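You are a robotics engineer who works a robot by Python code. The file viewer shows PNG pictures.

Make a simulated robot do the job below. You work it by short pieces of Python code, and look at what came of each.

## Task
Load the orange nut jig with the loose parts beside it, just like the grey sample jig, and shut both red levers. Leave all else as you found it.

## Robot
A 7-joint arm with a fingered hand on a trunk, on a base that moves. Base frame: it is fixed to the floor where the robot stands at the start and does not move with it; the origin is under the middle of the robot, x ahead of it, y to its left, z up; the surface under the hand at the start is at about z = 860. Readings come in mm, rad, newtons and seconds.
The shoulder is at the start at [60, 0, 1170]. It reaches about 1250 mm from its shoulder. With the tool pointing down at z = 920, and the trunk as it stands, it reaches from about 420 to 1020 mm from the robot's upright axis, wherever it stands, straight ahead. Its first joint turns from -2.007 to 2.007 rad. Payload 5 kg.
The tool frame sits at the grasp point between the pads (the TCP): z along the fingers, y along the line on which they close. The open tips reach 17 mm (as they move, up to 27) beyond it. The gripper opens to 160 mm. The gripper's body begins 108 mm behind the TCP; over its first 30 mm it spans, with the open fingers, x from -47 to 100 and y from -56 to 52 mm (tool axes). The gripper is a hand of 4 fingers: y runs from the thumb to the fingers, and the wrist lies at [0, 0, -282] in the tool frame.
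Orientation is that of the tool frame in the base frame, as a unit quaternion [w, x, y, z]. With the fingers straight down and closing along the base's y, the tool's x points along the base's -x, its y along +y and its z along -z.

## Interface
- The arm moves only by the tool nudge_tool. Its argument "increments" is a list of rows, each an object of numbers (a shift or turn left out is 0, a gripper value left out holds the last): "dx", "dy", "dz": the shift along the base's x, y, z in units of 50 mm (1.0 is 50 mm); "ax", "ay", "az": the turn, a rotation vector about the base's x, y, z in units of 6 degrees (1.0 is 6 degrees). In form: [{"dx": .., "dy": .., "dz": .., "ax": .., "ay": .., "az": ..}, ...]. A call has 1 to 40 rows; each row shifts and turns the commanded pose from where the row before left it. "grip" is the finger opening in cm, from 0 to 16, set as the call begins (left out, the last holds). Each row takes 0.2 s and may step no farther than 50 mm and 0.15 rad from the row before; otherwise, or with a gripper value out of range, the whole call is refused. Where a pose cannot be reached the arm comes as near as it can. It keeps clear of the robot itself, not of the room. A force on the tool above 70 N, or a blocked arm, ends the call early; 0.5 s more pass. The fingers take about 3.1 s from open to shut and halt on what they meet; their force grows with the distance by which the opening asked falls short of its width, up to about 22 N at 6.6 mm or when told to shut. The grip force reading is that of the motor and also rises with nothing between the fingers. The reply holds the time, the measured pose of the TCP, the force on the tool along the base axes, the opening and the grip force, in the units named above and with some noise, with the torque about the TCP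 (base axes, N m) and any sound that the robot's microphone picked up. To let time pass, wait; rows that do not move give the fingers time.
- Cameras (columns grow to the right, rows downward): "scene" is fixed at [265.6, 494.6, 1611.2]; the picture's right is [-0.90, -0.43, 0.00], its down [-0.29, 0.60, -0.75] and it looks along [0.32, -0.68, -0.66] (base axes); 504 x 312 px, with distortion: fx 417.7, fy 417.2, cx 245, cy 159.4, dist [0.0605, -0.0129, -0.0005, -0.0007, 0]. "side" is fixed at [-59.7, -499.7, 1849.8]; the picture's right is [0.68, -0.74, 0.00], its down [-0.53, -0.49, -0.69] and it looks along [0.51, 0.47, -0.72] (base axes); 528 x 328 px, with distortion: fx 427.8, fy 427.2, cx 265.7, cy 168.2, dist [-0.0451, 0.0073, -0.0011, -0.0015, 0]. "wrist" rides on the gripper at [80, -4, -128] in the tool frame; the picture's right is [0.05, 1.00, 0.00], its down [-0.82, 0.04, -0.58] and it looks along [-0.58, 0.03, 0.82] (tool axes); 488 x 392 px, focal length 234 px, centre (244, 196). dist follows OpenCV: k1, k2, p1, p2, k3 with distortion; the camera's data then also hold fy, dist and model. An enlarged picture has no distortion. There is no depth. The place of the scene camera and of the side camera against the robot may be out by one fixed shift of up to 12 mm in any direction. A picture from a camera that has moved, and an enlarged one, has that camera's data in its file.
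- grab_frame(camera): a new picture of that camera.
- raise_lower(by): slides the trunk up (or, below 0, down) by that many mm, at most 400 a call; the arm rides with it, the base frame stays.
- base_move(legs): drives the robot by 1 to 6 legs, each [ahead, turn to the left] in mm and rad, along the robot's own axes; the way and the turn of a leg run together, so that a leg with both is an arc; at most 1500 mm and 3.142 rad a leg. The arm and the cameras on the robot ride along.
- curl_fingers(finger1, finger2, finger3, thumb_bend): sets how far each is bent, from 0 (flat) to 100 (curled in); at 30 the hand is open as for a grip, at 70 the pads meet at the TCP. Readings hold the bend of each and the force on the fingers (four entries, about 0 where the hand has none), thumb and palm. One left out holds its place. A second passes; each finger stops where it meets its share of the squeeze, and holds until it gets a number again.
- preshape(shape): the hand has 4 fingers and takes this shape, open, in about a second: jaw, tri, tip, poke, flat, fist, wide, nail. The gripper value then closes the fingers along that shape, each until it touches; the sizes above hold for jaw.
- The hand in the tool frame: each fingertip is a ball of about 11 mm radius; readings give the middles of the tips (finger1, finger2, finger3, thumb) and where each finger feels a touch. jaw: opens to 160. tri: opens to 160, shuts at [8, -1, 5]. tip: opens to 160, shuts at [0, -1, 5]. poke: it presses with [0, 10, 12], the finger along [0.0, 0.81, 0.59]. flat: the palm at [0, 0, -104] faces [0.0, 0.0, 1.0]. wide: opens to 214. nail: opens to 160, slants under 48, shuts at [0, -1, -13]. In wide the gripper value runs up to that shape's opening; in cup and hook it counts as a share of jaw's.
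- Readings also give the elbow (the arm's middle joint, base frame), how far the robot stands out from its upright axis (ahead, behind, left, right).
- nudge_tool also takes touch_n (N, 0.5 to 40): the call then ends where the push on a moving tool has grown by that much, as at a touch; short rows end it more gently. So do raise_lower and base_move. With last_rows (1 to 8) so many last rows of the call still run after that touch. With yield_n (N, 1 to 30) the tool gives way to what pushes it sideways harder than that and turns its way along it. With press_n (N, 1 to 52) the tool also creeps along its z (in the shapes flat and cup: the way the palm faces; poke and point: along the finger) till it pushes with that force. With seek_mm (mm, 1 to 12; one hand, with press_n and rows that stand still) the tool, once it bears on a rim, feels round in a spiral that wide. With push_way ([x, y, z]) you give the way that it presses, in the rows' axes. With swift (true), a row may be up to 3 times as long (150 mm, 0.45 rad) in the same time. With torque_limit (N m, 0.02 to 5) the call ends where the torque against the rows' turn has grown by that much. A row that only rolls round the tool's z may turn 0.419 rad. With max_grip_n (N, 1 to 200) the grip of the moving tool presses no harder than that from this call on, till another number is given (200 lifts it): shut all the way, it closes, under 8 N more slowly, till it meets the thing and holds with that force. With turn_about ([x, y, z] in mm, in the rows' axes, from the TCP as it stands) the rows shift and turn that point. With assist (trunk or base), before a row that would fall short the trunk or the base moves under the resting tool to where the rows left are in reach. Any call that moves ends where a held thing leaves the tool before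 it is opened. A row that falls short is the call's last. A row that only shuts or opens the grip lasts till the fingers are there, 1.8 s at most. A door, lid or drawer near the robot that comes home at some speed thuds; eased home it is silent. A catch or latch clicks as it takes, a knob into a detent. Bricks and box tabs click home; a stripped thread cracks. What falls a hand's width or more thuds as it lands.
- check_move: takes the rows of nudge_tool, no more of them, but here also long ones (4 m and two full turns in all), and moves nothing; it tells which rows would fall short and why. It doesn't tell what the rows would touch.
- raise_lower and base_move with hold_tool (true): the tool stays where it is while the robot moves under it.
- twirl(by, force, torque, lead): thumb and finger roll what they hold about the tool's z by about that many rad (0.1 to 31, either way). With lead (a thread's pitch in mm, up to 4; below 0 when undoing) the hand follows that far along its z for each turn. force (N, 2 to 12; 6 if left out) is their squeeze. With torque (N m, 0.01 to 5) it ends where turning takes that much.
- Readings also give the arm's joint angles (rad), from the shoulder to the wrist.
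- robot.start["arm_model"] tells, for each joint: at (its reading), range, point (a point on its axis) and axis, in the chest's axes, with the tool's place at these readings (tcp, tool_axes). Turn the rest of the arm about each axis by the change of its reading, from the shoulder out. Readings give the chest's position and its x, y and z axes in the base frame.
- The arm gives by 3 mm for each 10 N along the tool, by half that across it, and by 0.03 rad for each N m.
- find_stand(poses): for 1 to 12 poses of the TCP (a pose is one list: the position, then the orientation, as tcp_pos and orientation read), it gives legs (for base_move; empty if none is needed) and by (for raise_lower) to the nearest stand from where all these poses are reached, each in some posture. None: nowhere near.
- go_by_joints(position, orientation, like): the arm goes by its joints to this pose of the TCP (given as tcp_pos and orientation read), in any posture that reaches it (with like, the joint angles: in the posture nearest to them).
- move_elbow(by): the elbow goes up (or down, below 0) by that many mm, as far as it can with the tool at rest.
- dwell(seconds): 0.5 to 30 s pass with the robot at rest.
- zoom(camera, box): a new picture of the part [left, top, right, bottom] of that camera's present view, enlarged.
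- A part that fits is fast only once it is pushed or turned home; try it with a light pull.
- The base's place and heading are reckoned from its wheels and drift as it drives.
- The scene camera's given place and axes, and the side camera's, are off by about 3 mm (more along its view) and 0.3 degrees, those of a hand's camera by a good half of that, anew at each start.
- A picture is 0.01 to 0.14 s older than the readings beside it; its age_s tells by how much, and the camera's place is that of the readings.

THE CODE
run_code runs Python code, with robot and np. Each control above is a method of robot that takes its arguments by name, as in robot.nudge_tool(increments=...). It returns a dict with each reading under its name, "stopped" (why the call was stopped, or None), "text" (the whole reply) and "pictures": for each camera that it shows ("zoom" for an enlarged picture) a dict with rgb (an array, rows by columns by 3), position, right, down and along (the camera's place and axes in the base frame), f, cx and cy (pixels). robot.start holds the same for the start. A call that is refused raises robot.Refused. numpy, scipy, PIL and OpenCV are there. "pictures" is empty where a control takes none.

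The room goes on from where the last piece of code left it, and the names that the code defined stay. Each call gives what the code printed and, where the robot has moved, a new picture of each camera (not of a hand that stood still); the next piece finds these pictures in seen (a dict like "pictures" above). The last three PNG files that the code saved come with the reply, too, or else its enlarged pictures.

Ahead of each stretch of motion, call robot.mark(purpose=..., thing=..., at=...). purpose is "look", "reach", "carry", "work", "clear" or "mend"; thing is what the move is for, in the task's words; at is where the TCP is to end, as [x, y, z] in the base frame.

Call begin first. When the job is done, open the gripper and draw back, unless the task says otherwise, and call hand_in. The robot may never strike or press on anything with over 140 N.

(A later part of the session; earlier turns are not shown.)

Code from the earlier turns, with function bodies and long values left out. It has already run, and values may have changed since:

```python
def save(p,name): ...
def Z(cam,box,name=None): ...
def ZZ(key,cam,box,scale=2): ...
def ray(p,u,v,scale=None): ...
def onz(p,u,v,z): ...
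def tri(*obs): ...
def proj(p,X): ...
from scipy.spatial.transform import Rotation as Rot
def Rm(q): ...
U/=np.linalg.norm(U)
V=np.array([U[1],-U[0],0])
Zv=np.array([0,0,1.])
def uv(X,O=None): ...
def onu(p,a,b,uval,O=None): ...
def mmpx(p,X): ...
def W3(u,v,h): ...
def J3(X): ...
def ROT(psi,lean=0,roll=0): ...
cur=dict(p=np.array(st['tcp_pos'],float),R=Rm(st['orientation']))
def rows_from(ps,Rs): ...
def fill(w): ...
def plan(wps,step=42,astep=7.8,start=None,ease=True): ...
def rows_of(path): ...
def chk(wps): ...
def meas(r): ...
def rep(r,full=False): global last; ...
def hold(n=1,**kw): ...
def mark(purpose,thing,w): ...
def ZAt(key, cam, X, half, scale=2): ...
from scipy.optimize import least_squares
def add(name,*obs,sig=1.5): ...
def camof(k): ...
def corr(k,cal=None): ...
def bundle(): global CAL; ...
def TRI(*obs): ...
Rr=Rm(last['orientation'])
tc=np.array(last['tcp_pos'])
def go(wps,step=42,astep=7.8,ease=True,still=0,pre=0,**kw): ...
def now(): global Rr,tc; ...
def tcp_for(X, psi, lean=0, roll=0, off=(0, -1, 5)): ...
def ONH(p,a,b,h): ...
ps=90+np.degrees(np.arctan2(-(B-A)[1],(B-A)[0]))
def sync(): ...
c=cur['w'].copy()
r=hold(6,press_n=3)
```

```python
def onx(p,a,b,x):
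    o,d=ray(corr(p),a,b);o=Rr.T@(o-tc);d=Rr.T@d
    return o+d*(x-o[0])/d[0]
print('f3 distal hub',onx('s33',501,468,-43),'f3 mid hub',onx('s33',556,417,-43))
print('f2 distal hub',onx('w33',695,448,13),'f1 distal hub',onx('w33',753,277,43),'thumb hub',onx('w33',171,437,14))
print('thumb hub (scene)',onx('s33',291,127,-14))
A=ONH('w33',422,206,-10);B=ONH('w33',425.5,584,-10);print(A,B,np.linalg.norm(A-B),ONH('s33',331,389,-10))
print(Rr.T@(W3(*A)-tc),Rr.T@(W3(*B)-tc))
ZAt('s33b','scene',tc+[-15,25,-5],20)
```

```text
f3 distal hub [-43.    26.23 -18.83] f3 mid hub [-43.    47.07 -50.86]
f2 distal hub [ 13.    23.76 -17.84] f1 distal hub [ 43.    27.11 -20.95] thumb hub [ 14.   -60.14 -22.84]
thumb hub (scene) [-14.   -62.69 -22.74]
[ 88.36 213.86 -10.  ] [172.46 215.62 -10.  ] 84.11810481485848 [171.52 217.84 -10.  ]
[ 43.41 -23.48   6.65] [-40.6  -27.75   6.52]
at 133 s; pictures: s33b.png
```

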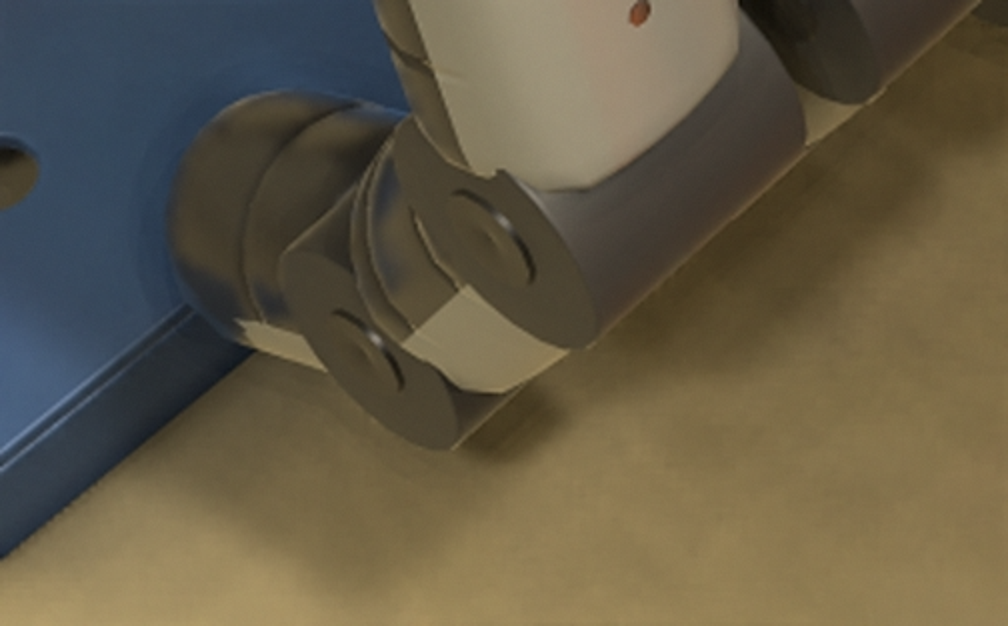

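```python
r=robot.curl_fingers(finger1=75,finger2=75,finger3=75,thumb_bend=40);rep(r);print(r['bend'])
cur['w'][2]=-3.8
r=go([(131,185,-2,90,0,1.5),(130.5,183,-6,89.5,0,6.2)],step=3,astep=2)
print(r['bend'])
now();ZZ('w34','wrist',[70,40,370,280])
ZAt('s34','scene',tc+[15,0,-10],45)
```

```text
t 134.7 stop None | cmd [131.06 189.22  -2.95  91.64   0.    -1.  ] | meas [131.65 189.9   -3.45] rot err [-0.11 -0.02 -0.35] | F(uvz) [ 0.75  0.94 -0.9 ] tq [0.03, -0.01, -0.02] | w 65.0 g 0.4
   tips [[30.7, 0.1, -0.5], [-0.7, 3.5, -0.4], [-30.1, -0.5, -1.5], [-0.9, -74.2, 2.8]] ff [0.4, 0.0, 0.1, 0.1, 0.0, 0.1] q [0.55, 0.878, 0.864, 1.96, -0.949, 0.798, -2.042] elbow [420.5, -184.2, 1468.6] chest [0.0, -0.7, 1169.9]
   > mean force: [-0.5, -0.2, 1.17]
   > touch: [[30.9, -7.1, 5.0], -, -, -]
[75.0, 74.0, 75.0, 43.0]
t 136.4 stop None | cmd [130.5 183.   -6.   89.5   0.    6.2] | meas [132.43 183.2   -5.45] rot err [-0.09  0.09 -0.27] | F(uvz) [-0.12  1.16 -0.4 ] tq [0.0, 0.05, 0.0] | w 67.4 g 0.1
   tips [[30.0, -1.0, -0.9], [0.7, -0.2, -1.1], [-30.1, -0.5, -1.5], [0.0, -76.7, 4.4]] ff [0.1, 0.1, 0.0, 0.0, 0.0, 0.0] q [0.494, 0.792, 0.78, 2.063, -1.091, 0.642, -1.834] elbow [405.2, -152.3, 1498.6] chest [0.0, -0.9, 1169.9]
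   > joints allow a turn about the tool's z of: [6.283, -1.222]
[75.0, 75.0, 75.0, 41.0]
at 136 s; pictures: scene, wrist, side, w34.png, s34.png
```

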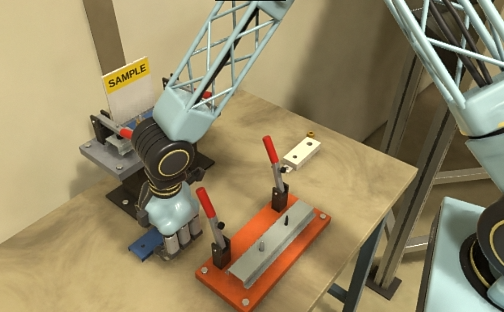

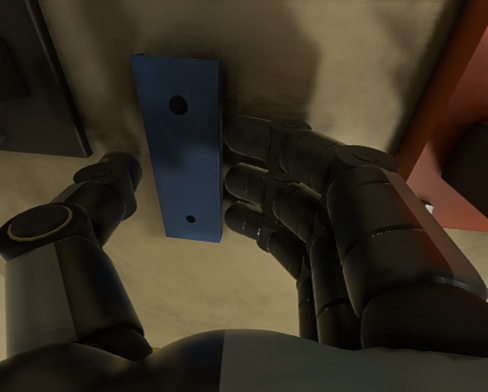

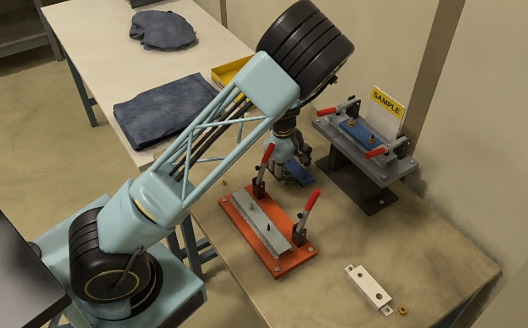

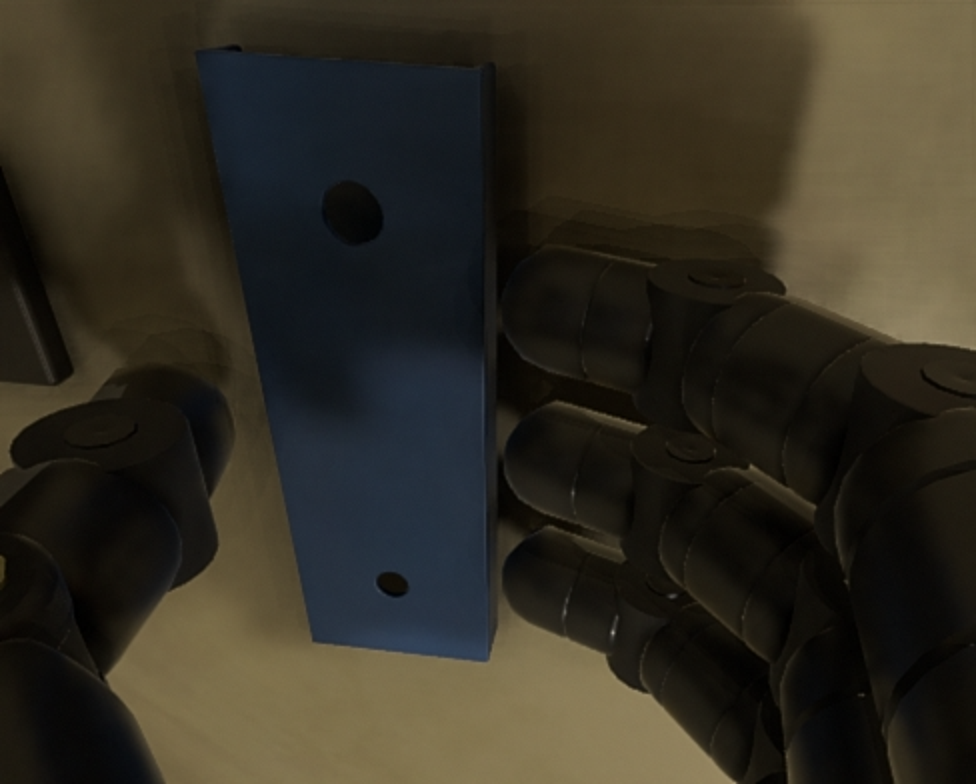

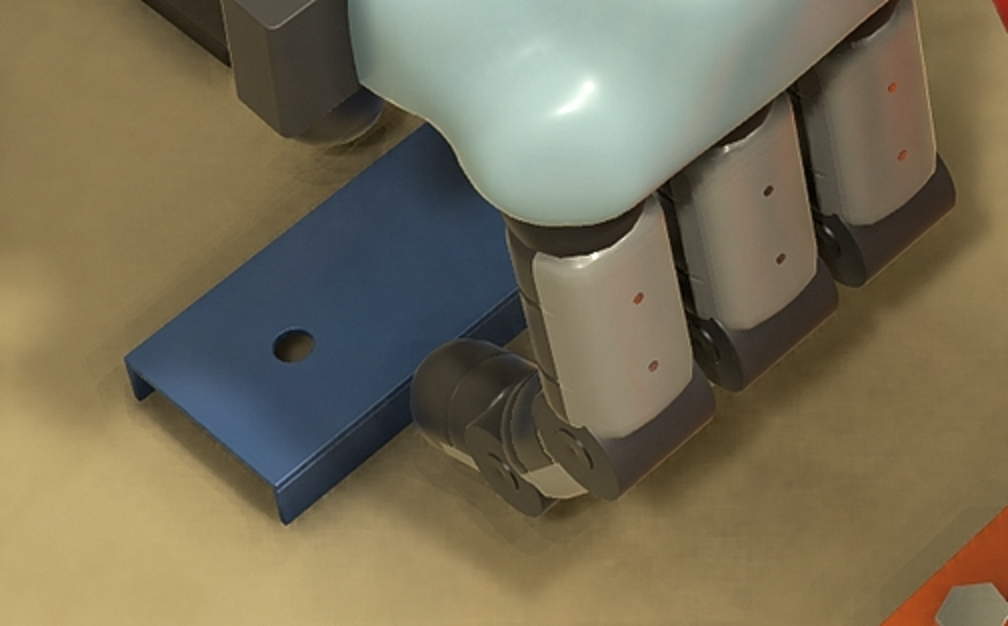

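```python
A=ONH('w34',352.5,213,-10);B=ONH('w34',392.5,584,-10);print(A,B,np.linalg.norm(A-B),ONH('s34',294,345,-10))
print(Rr.T@(W3(*A)-tc),Rr.T@(W3(*B)-tc))
r=go([(130,183.8,-7.5,89.7,0,6.2),(130,183.8,-17,89.7,0,6.2)],step=1.5,ease=False,touch_n=3)
now();ZZ('w35','wrist',[70,40,370,280])
ZAt('s35','scene',tc+[15,0,-10],45)
```

```text
[ 88.5  222.19 -10.  ] [173.05 223.22 -10.  ] 84.55782503196849 [171.76 222.07 -10.  ]
[ 43.42 -38.85   8.79] [-41.14 -38.74   8.91]
t 138.3 stop stopped in row 7: the force on the tool changed by as much as was asked; the commanded pose now lies on the row's line, as far along as the tool got | cmd [130.   183.8  -12.05  89.7    0.     6.2 ] | meas [131.15 184.25 -12.05] rot err [-0.18  0.02 -0.47] | F(uvz) [ 0.41 -0.41  1.  ] tq [-0.06, 0.03, 0.02] | w 67.4 g 0.7
   tips [[30.0, -1.0, -0.9], [0.7, -0.2, -1.1], [-30.0, 0.0, -1.7], [0.0, -76.7, 4.4]] ff [0.7, 0.8, 0.0, 0.1, 0.1, 0.1] q [0.483, 0.803, 0.766, 2.061, -1.103, 0.634, -1.826] elbow [412.8, -148.5, 1494.4] chest [0.0, -0.7, 1169.9]
   > touch: [[31.7, -5.3, 10.1], [0.8, -5.1, 9.8], -, -]
   > joints allow a turn about the tool's z of: [6.283, -1.222]
   > stopped in row 7: the force on the tool changed by as much as was asked; the commanded pose now lies on the row's line, as far along as the tool got
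at 138 s; pictures: scene, wrist, side, w35.png, s35.png
```

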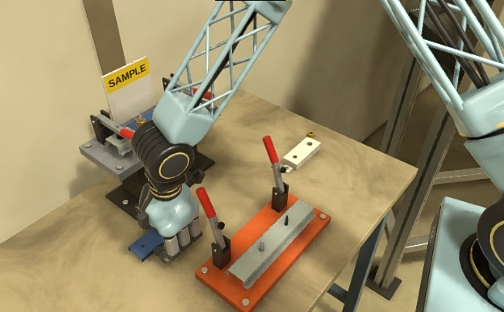

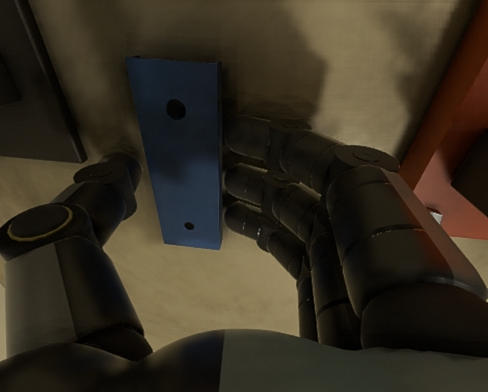

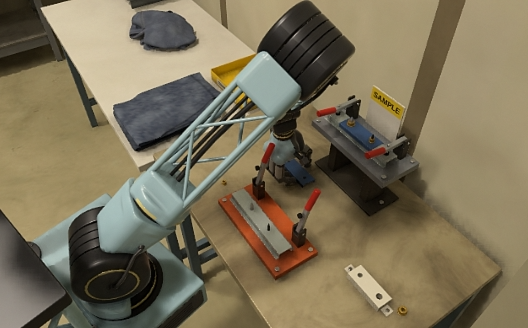

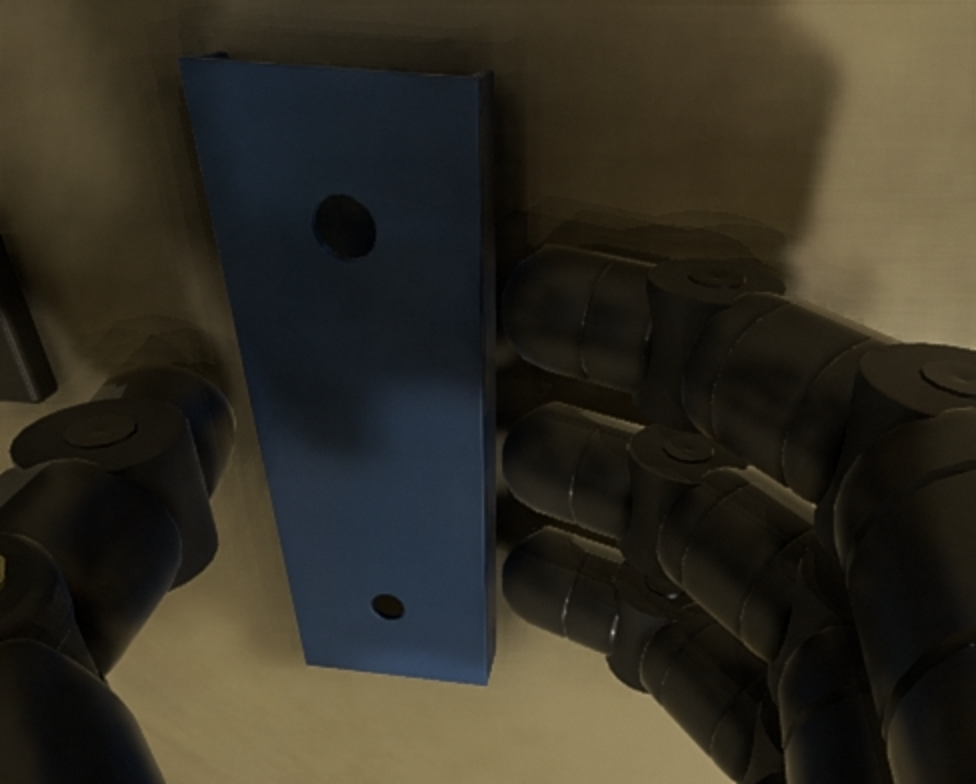

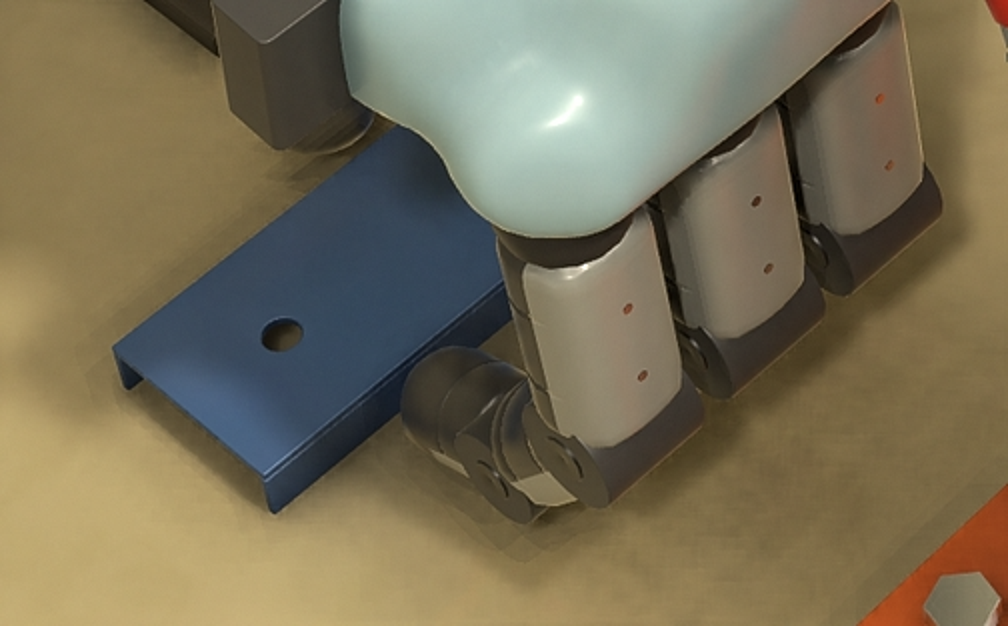

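```python
r=robot.curl_fingers(thumb_bend=54);rep(r);print(r['bend'])
for i in range(2):
    if r['finger forces'][4]>7: break
    r=hold(3);print(r['bend'])
now();ZZ('w36','wrist',[70,40,370,280])
ZAt('s36','scene',tc+[15,0,-10],45)
```

```text
t 139.2 stop None | cmd [130.   183.8  -12.05  89.7    0.     6.2 ] | meas [131.1  184.88 -12.25] rot err [-0.16  0.18 -0.46] | F(uvz) [-0.07  1.77  4.1 ] tq [-0.06, -0.07, -0.01] | w 57.1 g 7.7
   tips [[29.6, 3.1, -1.0], [0.5, 2.1, -0.9], [-30.4, 1.5, -0.4], [-0.1, -61.6, 5.9]] ff [2.2, 3.1, 2.3, 0.1, 7.8, 0.0] q [0.483, 0.801, 0.766, 2.061, -1.107, 0.632, -1.824] elbow [409.5, -149.8, 1494.1] chest [-0.1, -0.8, 1169.9]
   > mean force: [0.81, -0.4, 2.09]
   > touch: [[31.3, -5.0, 3.5], [0.9, -4.8, 3.5], [-30.3, -6.9, -0.1], [0.1, -54.3, 7.2]]
[74.0, 74.0, 74.0, 48.0]
at 139 s; pictures: scene, wrist, side, w36.png, s36.png
```

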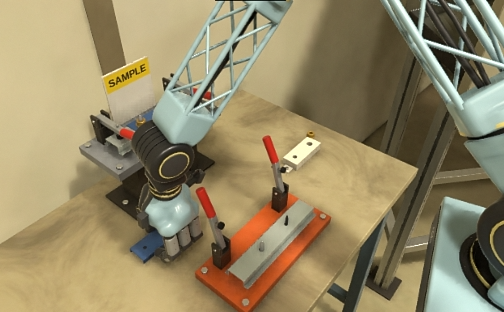

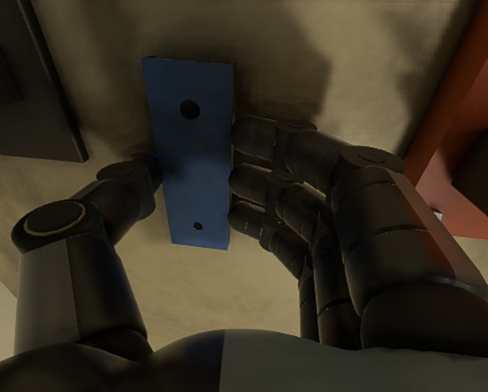

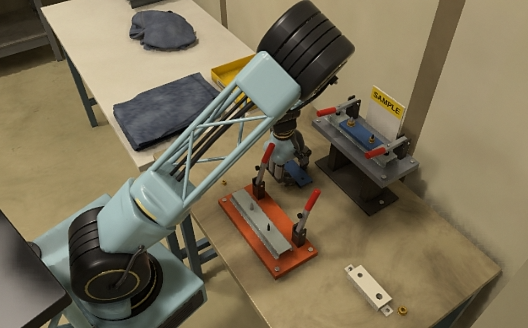

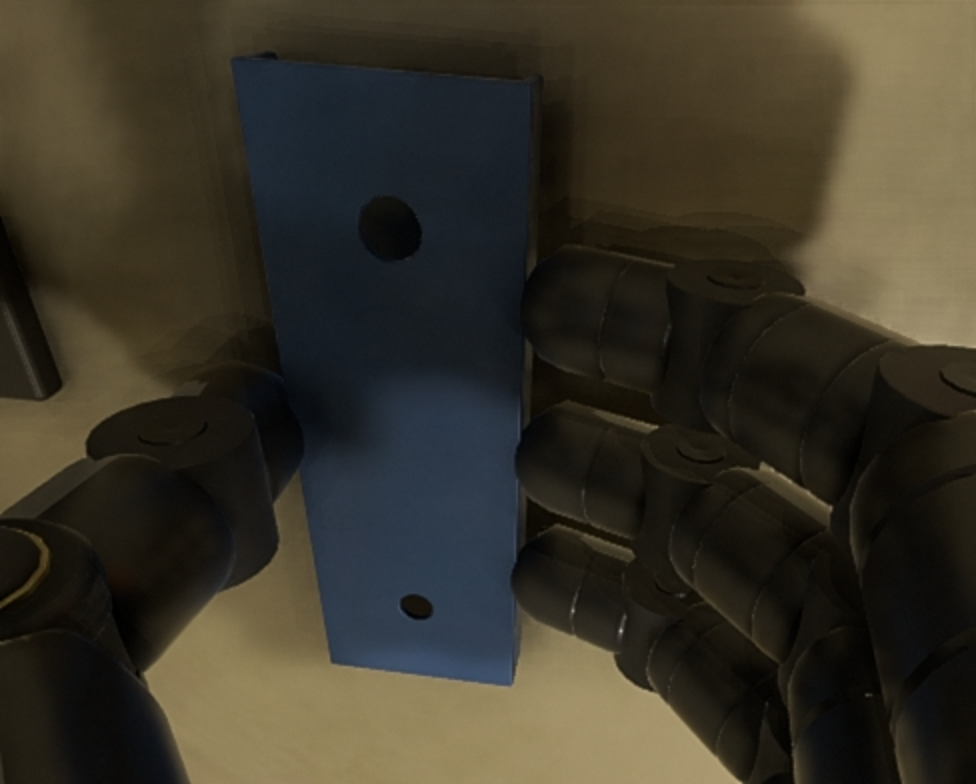

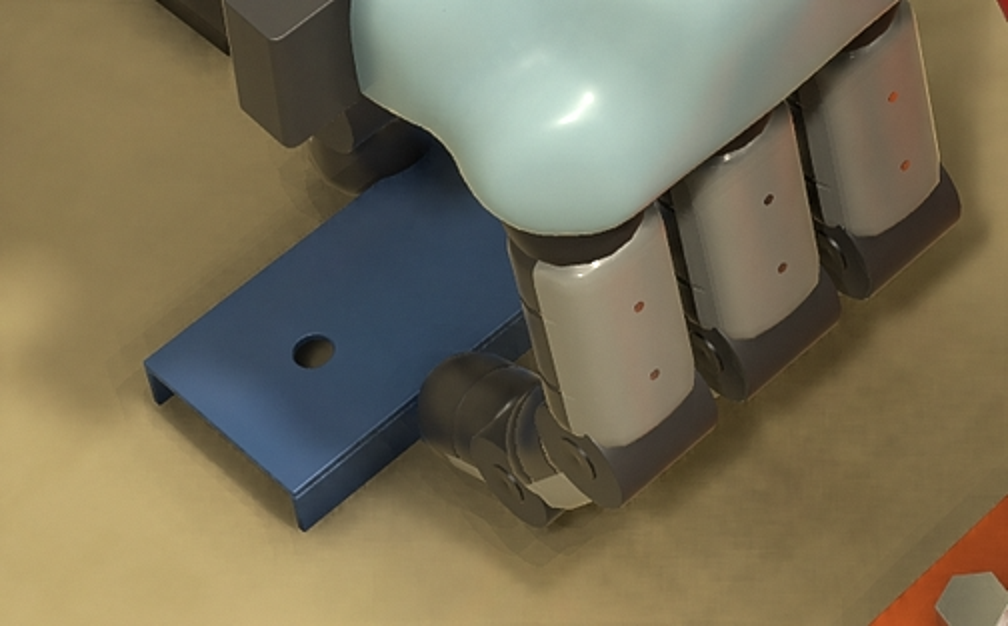

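```python
mark('carry','blue plate',(1,33,34))
r=go([(130,184,-6,89.7,0,6.2),(133,183,10,89.7,0,6.2)],step=5)
print(r['bend'])
now();ZZ('w37','wrist',[70,40,370,280])
ZAt('s37','scene',tc+[15,0,-10],45)
```

```text
t 140.8 stop None | cmd [133.  183.   10.   89.7   0.    6.2] | meas [134.32 182.52   8.65] rot err [-0.02 -0.01 -0.31] | F(uvz) [ 0.17 -0.15 -0.8 ] tq [0.03, 0.06, 0.0] | w 56.0 g 9.6
   tips [[29.8, 1.8, -0.9], [0.0, 0.9, -0.4], [-29.7, 1.0, 0.6], [-0.1, -61.6, 5.9]] ff [3.3, 3.3, 3.3, 0.0, 9.7, 0.1] q [0.504, 0.773, 0.803, 2.061, -1.056, 0.66, -1.859] elbow [398.9, -150.5, 1505.6] chest [0.1, -0.7, 1169.9]
   > touch: [[30.0, -8.1, 0.9], [0.3, -6.8, 1.1], [-30.0, -7.2, 0.8], [0.5, -52.9, 4.6]]
   > joints allow a turn about the tool's z of: [6.283, -1.222]
[74.0, 74.0, 74.0, 48.0]
at 141 s; pictures: scene, wrist, side, w37.png, s37.png
```

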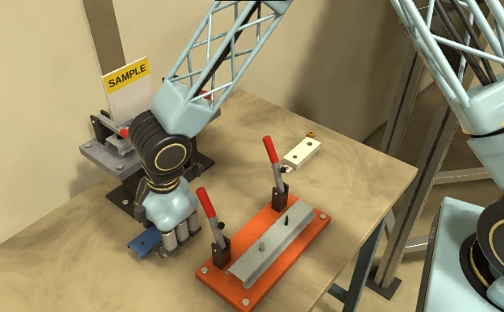

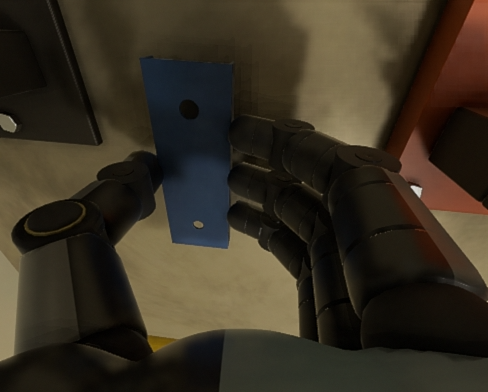

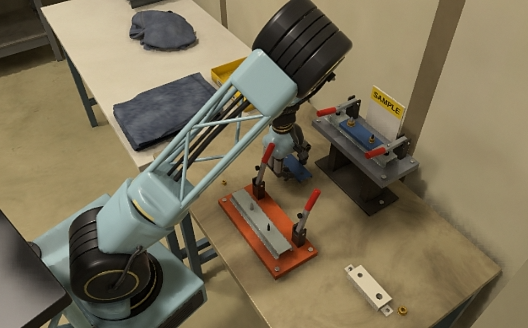

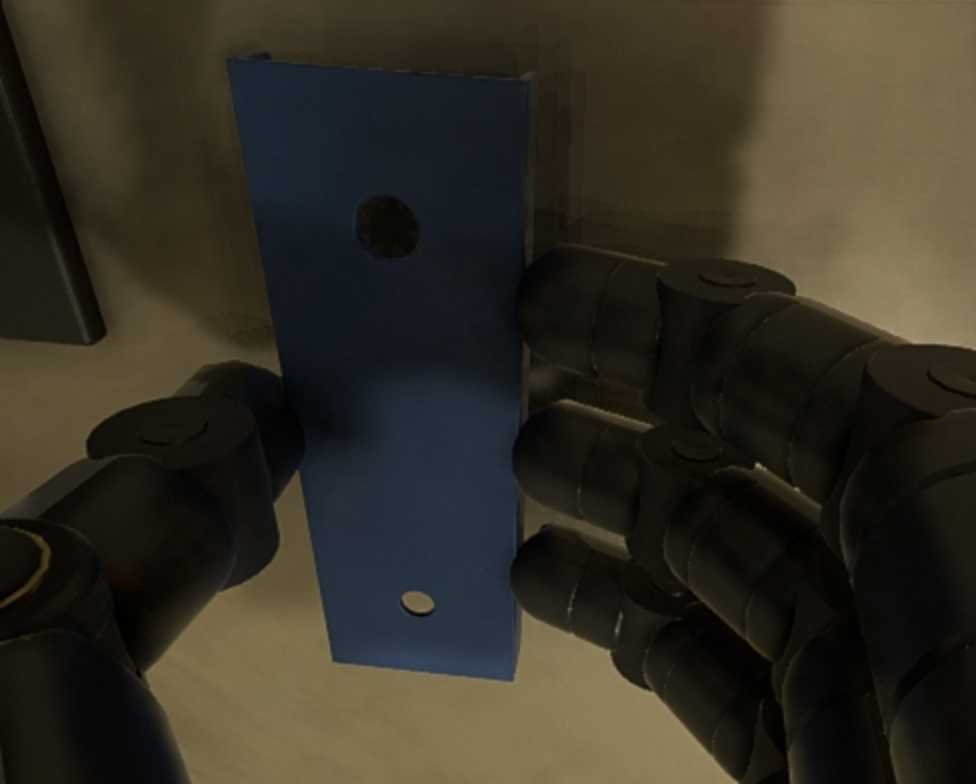

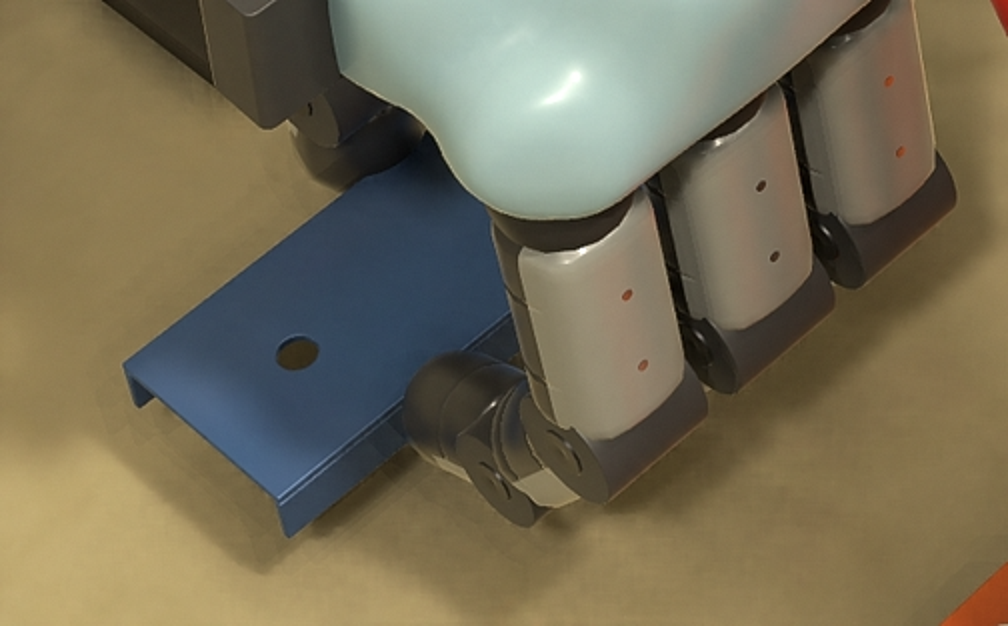

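```python
def fit_part(obs,x0):
    # obs: (pic,u,v,model point); pose = centre (jig axes) + rotation vector (deg, about u,v,z)
    Bm=np.stack([U,V,Zv],1)
    def pts(x,m): return W3(*x[:3])+Rot.from_rotvec(np.radians(Bm@x[3:])).as_matrix()@(Bm@np.array(m,float))
    f=lambda x: np.concatenate([proj(corr(p),pts(x,m))-[a,b] for p,a,b,m in obs])
    s=least_squares(f,x0);return s.x,s.fun
Lh,Wh=64.8,22.5
obs=[('w37',228,59,(-Lh,Wh,0)),('w37',527,82,(-Lh,-Wh,0)),('w37',513,681,(Lh,-Wh,0)),('w37',333,661,(Lh,Wh,0)),('w37',387,227,(-42,0,0)),('w37',417.5,602.5,(42,0,0))]
obs+=[('s37',297,353,(42,0,0)),('s37',123,365,(Lh,Wh,0)),('s37',278,498,(Lh,-Wh,0))]
x,e=fit_part(obs,[132,212,10,0,0,0]);print(x,e)
offB=Rr.T@(W3(*x[:3])-tc);print(offB)
g=tcp_for((1.3,2.5,68),-90,0,6.2,off=offB);print(g)
wps=[(158,182,35,89.7,0,6.2),(183,178,90,88,0,6.2),(187,172,150,65,0,6.2),(170,150,205,25,0,6.2),(110,100,240,-25,0,6.2),(35,50,235,-70,0,6.2),(g[0]+1,g[1]+3,185,-90,0,6.2),(g[0],g[1]+0.7,125,-90,0,6.2),(g[0],g[1]+0.7,g[2]+1,-90,0,6.2)]
print(chk(wps),len(plan(wps,30,7.5)))
```

```text
[133.17 214.13  10.31  -1.04  -0.17  -0.7 ] [ 1.88  3.46 -2.69  1.28  0.92 -3.37  2.85 -1.77  1.59  1.48  1.41 -2.06  0.37 -2.57 -0.6  -3.58  0.44 -2.35]
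[  0.81 -31.62   1.78]
[  0.49  34.12  66.36 -90.     0.     6.2 ]
every row is in reach
fingertips at the last pose, as now bent (base frame): [[486.0, 4.0, 949.0], [478.0, -25.0, 949.0], [470.0, -54.0, 949.0], [416.0, -9.0, 950.0]] 34
at 141 s; pictures: scene, wrist, side
```

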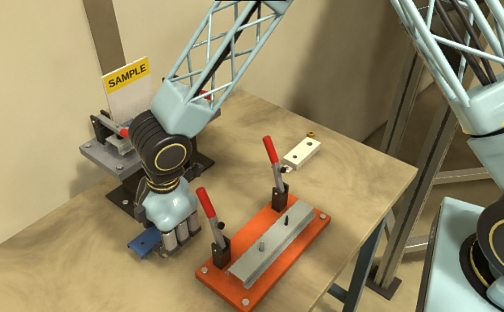

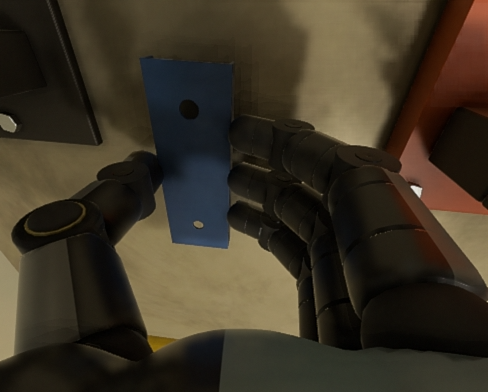

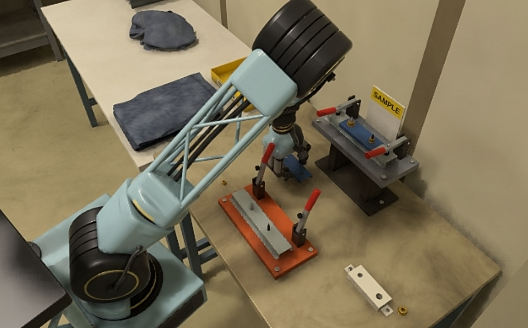

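```python
g=tcp_for((1.3,2.5,68),-89.9,0,5.4,off=offB);print(g)
wps[-3:]=[(g[0]+1,g[1]+3,185,-89.9,0,5.6),(g[0],g[1]+0.7,125,-89.9,0,5.4),(g[0],g[1]+0.7,g[2]+1,-89.9,0,5.4)]
r=go(wps,step=28,astep=7.2)
now()
ZZ('w38','wrist',[70,40,370,280])
ZAt('s38','scene',W3(0,2,60),60)
ZAt('d38','side',W3(0,2,60),50)
```

```text
[  0.54  34.14  66.8  -89.9    0.     5.4 ]
t 148.3 stop None | cmd [  0.54  34.84  67.8  -89.9    0.     5.4 ] | meas [ 1.38 33.07 67.95] rot err [ 0.01  0.15 -0.05] | F(uvz) [ 0.71  0.75 -1.4 ] tq [0.01, -0.03, -0.02] | w 56.0 g 9.5
   tips [[29.4, 0.9, -0.1], [0.0, 0.9, -0.4], [-29.7, 1.0, 0.6], [-0.3, -63.5, 5.8]] ff [3.2, 3.3, 3.1, 0.0, 9.8, 0.0] q [0.445, 0.361, 0.419, 2.361, -0.232, 0.553, 0.408] elbow [261.2, -74.4, 1623.6] chest [0.0, -0.6, 1169.8]
   > touch: [[29.3, -6.8, 1.2], [0.1, -6.3, 0.8], [-30.1, -7.3, 0.8], [0.2, -52.9, 4.9]]
   > joints allow a turn about the tool's z of: [4.014, -4.363]
at 148 s; pictures: scene, wrist, side, w38.png, s38.png, d38.png
```

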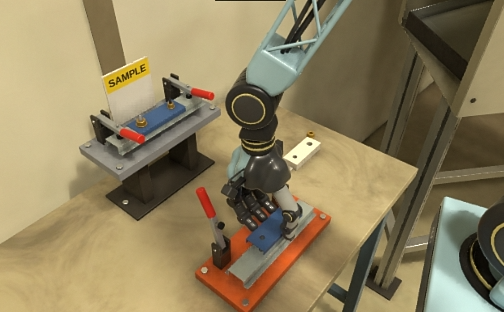

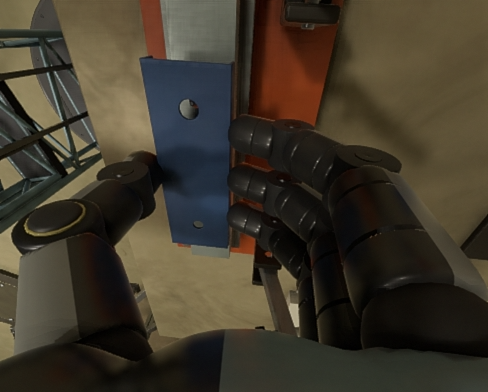

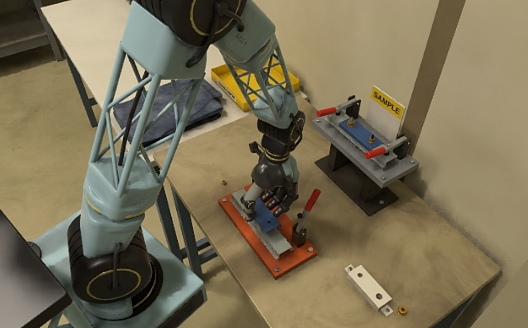

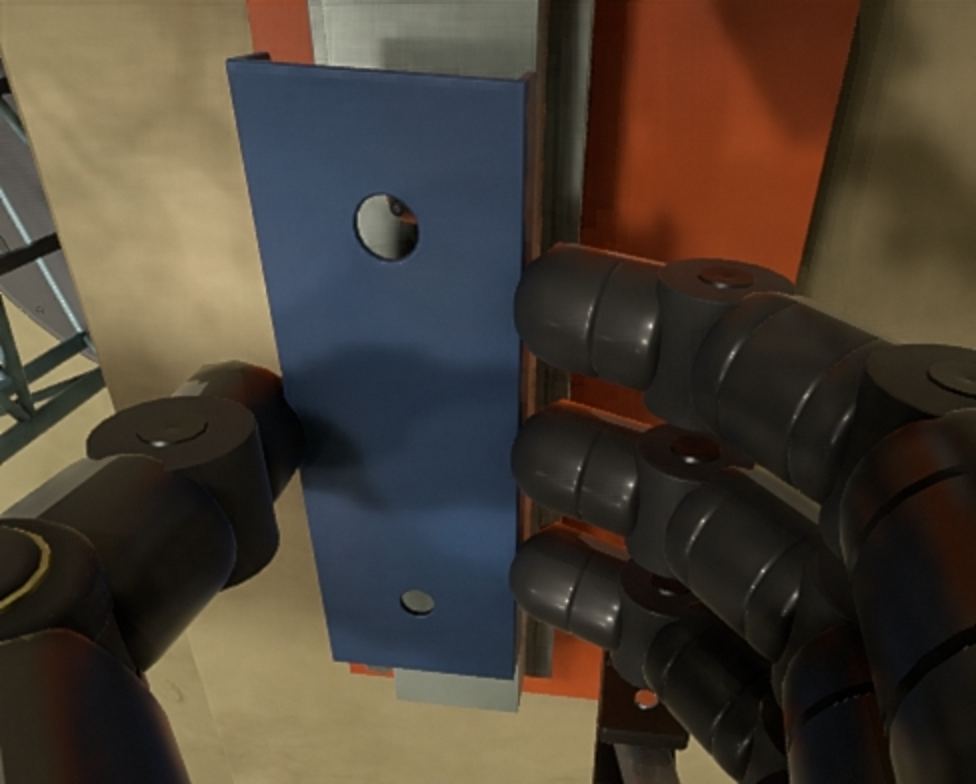

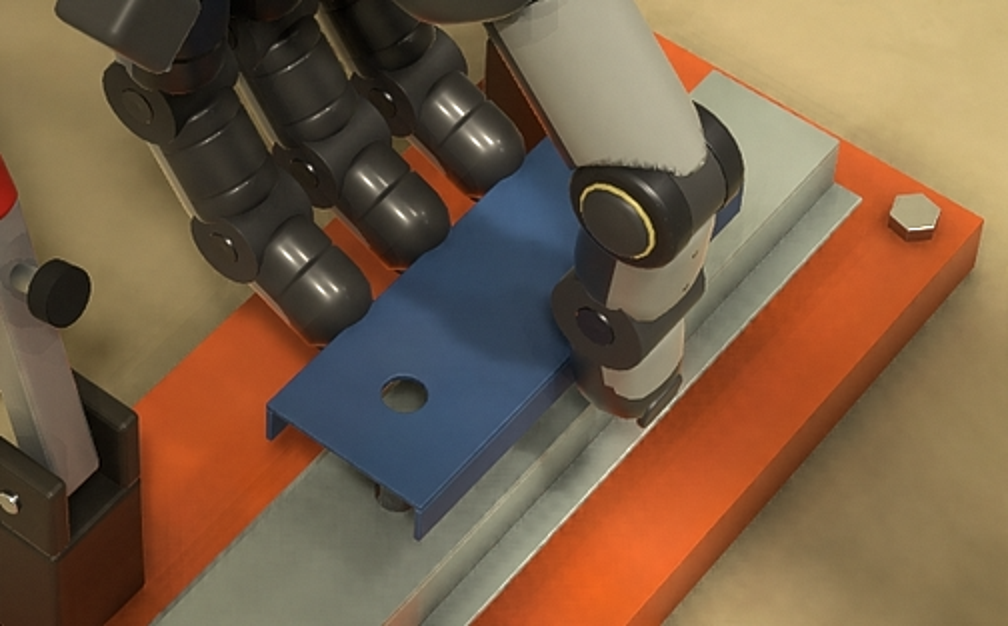

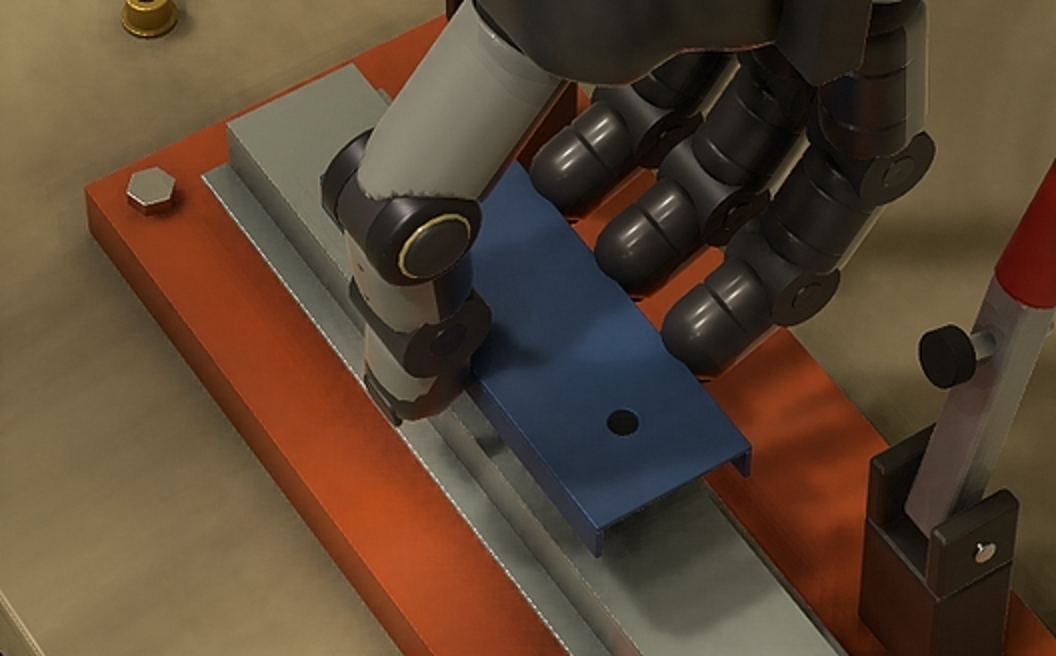

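```python
obs=[('w38',227,60,(Lh,-Wh,0)),('w38',525,82,(Lh,Wh,0)),('w38',512,679,(-Lh,Wh,0)),('w38',333,659,(-Lh,-Wh,0)),('w38',386.5,227,(42,0,0)),('w38',417,602,(-42,0,0))]
fx=[('s38',405,393,(42,0,0)),('s38',268,404,(Lh,Wh,0)),('s38',416,508,(Lh,-Wh,0)),('d38',623,422,(-42,0,0)),('d38',599,529,(-Lh,-Wh,0)),('d38',751,446,(-Lh,Wh,0))]
for o in (obs,fx,obs+fx): print(*fit_part(o,[0,0,68,0,0,0]))
print('tip',ONH('w38',397,208,61),'hole',ONH('w38',386.5,227,69))
print('rail',ONH('s38',836,141,33.7),ONH('s38',713,70,33.7),ONH('d38',228,123,33.7),ONH('d38',351,65,33.7))
```

```text
[ 1.87  2.35 68.36  0.12  0.55 -0.15] [ 0.04 -0.65 -0.5  -0.01 -0.05  0.04  0.26  0.51  0.55  0.85 -0.24 -0.66]
[-0.13  3.83 68.87 -0.11 -0.26 -0.7 ] [-0.97  0.5  -1.78 -0.71  2.63  0.26  1.04  0.82 -2.17 -0.85  1.26  0.12]
[ 1.79  3.07 69.35 -0.31  1.65 -0.1 ] [-1.92  1.8   1.63  2.79  3.13  0.2   3.96 -0.22  1.49  4.68  2.82  0.39 -1.73  3.21 -2.87  0.93  3.51  1.53 -4.43 -1.68 -6.36 -1.33 -4.25 -1.87]
tip [45.16  2.06 61.  ] hole [44.06  2.45 69.  ]
rail [-116.87  -15.92   33.7 ] [-117.26   23.06   33.7 ] [121.64 -16.12  33.7 ] [121.25  22.42  33.7 ]
at 148 s; pictures: none, as the robot has not moved
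```

```python
r=go([(2.3,33.6,63,-89.6,0,5.4)],step=4,ease=False)
e=np.array([2.7,32.5])-J3(r['tcp_pos'])[:2];print('left',e)
if np.abs(e).max()<2.2:
    c=cur['w'][:2]+0.5*e
    r=go([(c[0],c[1],60,-89.6,0,5.4),(c[0],c[1],29,-89.6,0,5.4)],step=2,touch_n=3.5,ease=False)
now()
ZZ('w39','wrist',[70,40,370,280])
ZAt('s39','scene',W3(0,2,40),60)
ZAt('d39','side',W3(0,2,40),50)
```

```text
t 149.1 stop None | cmd [  2.3  33.6  63.  -89.6   0.    5.4] | meas [ 4.73 32.43 61.05] rot err [ 0.19  0.29 -0.36] | F(uvz) [ 0.15  0.17 -0.3 ] tq [-0.03, -0.01, -0.02] | w 56.0 g 9.4
   tips [[29.4, 0.9, -0.1], [0.0, 0.9, -0.4], [-29.7, 1.0, 0.6], [-0.3, -63.5, 5.8]] ff [3.2, 3.3, 3.1, 0.1, 9.7, 0.0] q [0.433, 0.375, 0.41, 2.363, -0.243, 0.539, 0.421] elbow [265.8, -74.0, 1622.5] chest [0.1, -0.6, 1169.8]
   > touch: [[29.7, -6.2, 1.7], [0.1, -7.8, 0.9], [-30.8, -7.6, 0.6], [0.1, -53.3, 5.3]]
   > joints allow a turn about the tool's z of: [4.014, -4.363]
left [-2.03  0.07]
t 153.0 stop stopped in row 17: the force on the tool changed by as much as was asked; the commanded pose now lies on the row's line, as far along as the tool got | cmd [  1.29  33.64  33.96 -89.6    0.     5.4 ] | meas [ 2.3  33.04 33.95] rot err [ 0.19  0.29 -0.36] | F(uvz) [ 0.   0.  -1.7] tq [0.0, -0.06, -0.03] | w 56.0 g 9.8
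   tips [[29.4, 0.9, -0.1], [0.1, 1.7, -0.8], [-29.7, 1.0, 0.6], [-0.3, -63.5, 5.8]] ff [3.1, 3.4, 3.1, 0.0, 9.8, 0.0] q [0.396, 0.433, 0.368, 2.367, -0.284, 0.48, 0.454] elbow [291.8, -79.9, 1603.1] chest [0.1, -0.7, 1169.7]
   > touch: [[29.8, -7.6, -0.6], [0.0, -8.0, 0.6], [-30.1, -8.4, 1.4], [0.1, -52.5, 5.7]]
   > joints allow a turn about the tool's z of: [4.014, -4.363]
   > stopped in row 17: the force on the tool changed by as much as was asked; the commanded pose now lies on the row's line, as far along as the tool got
at 153 s; pictures: scene, wrist, side, w39.png, s39.png, d39.png
```

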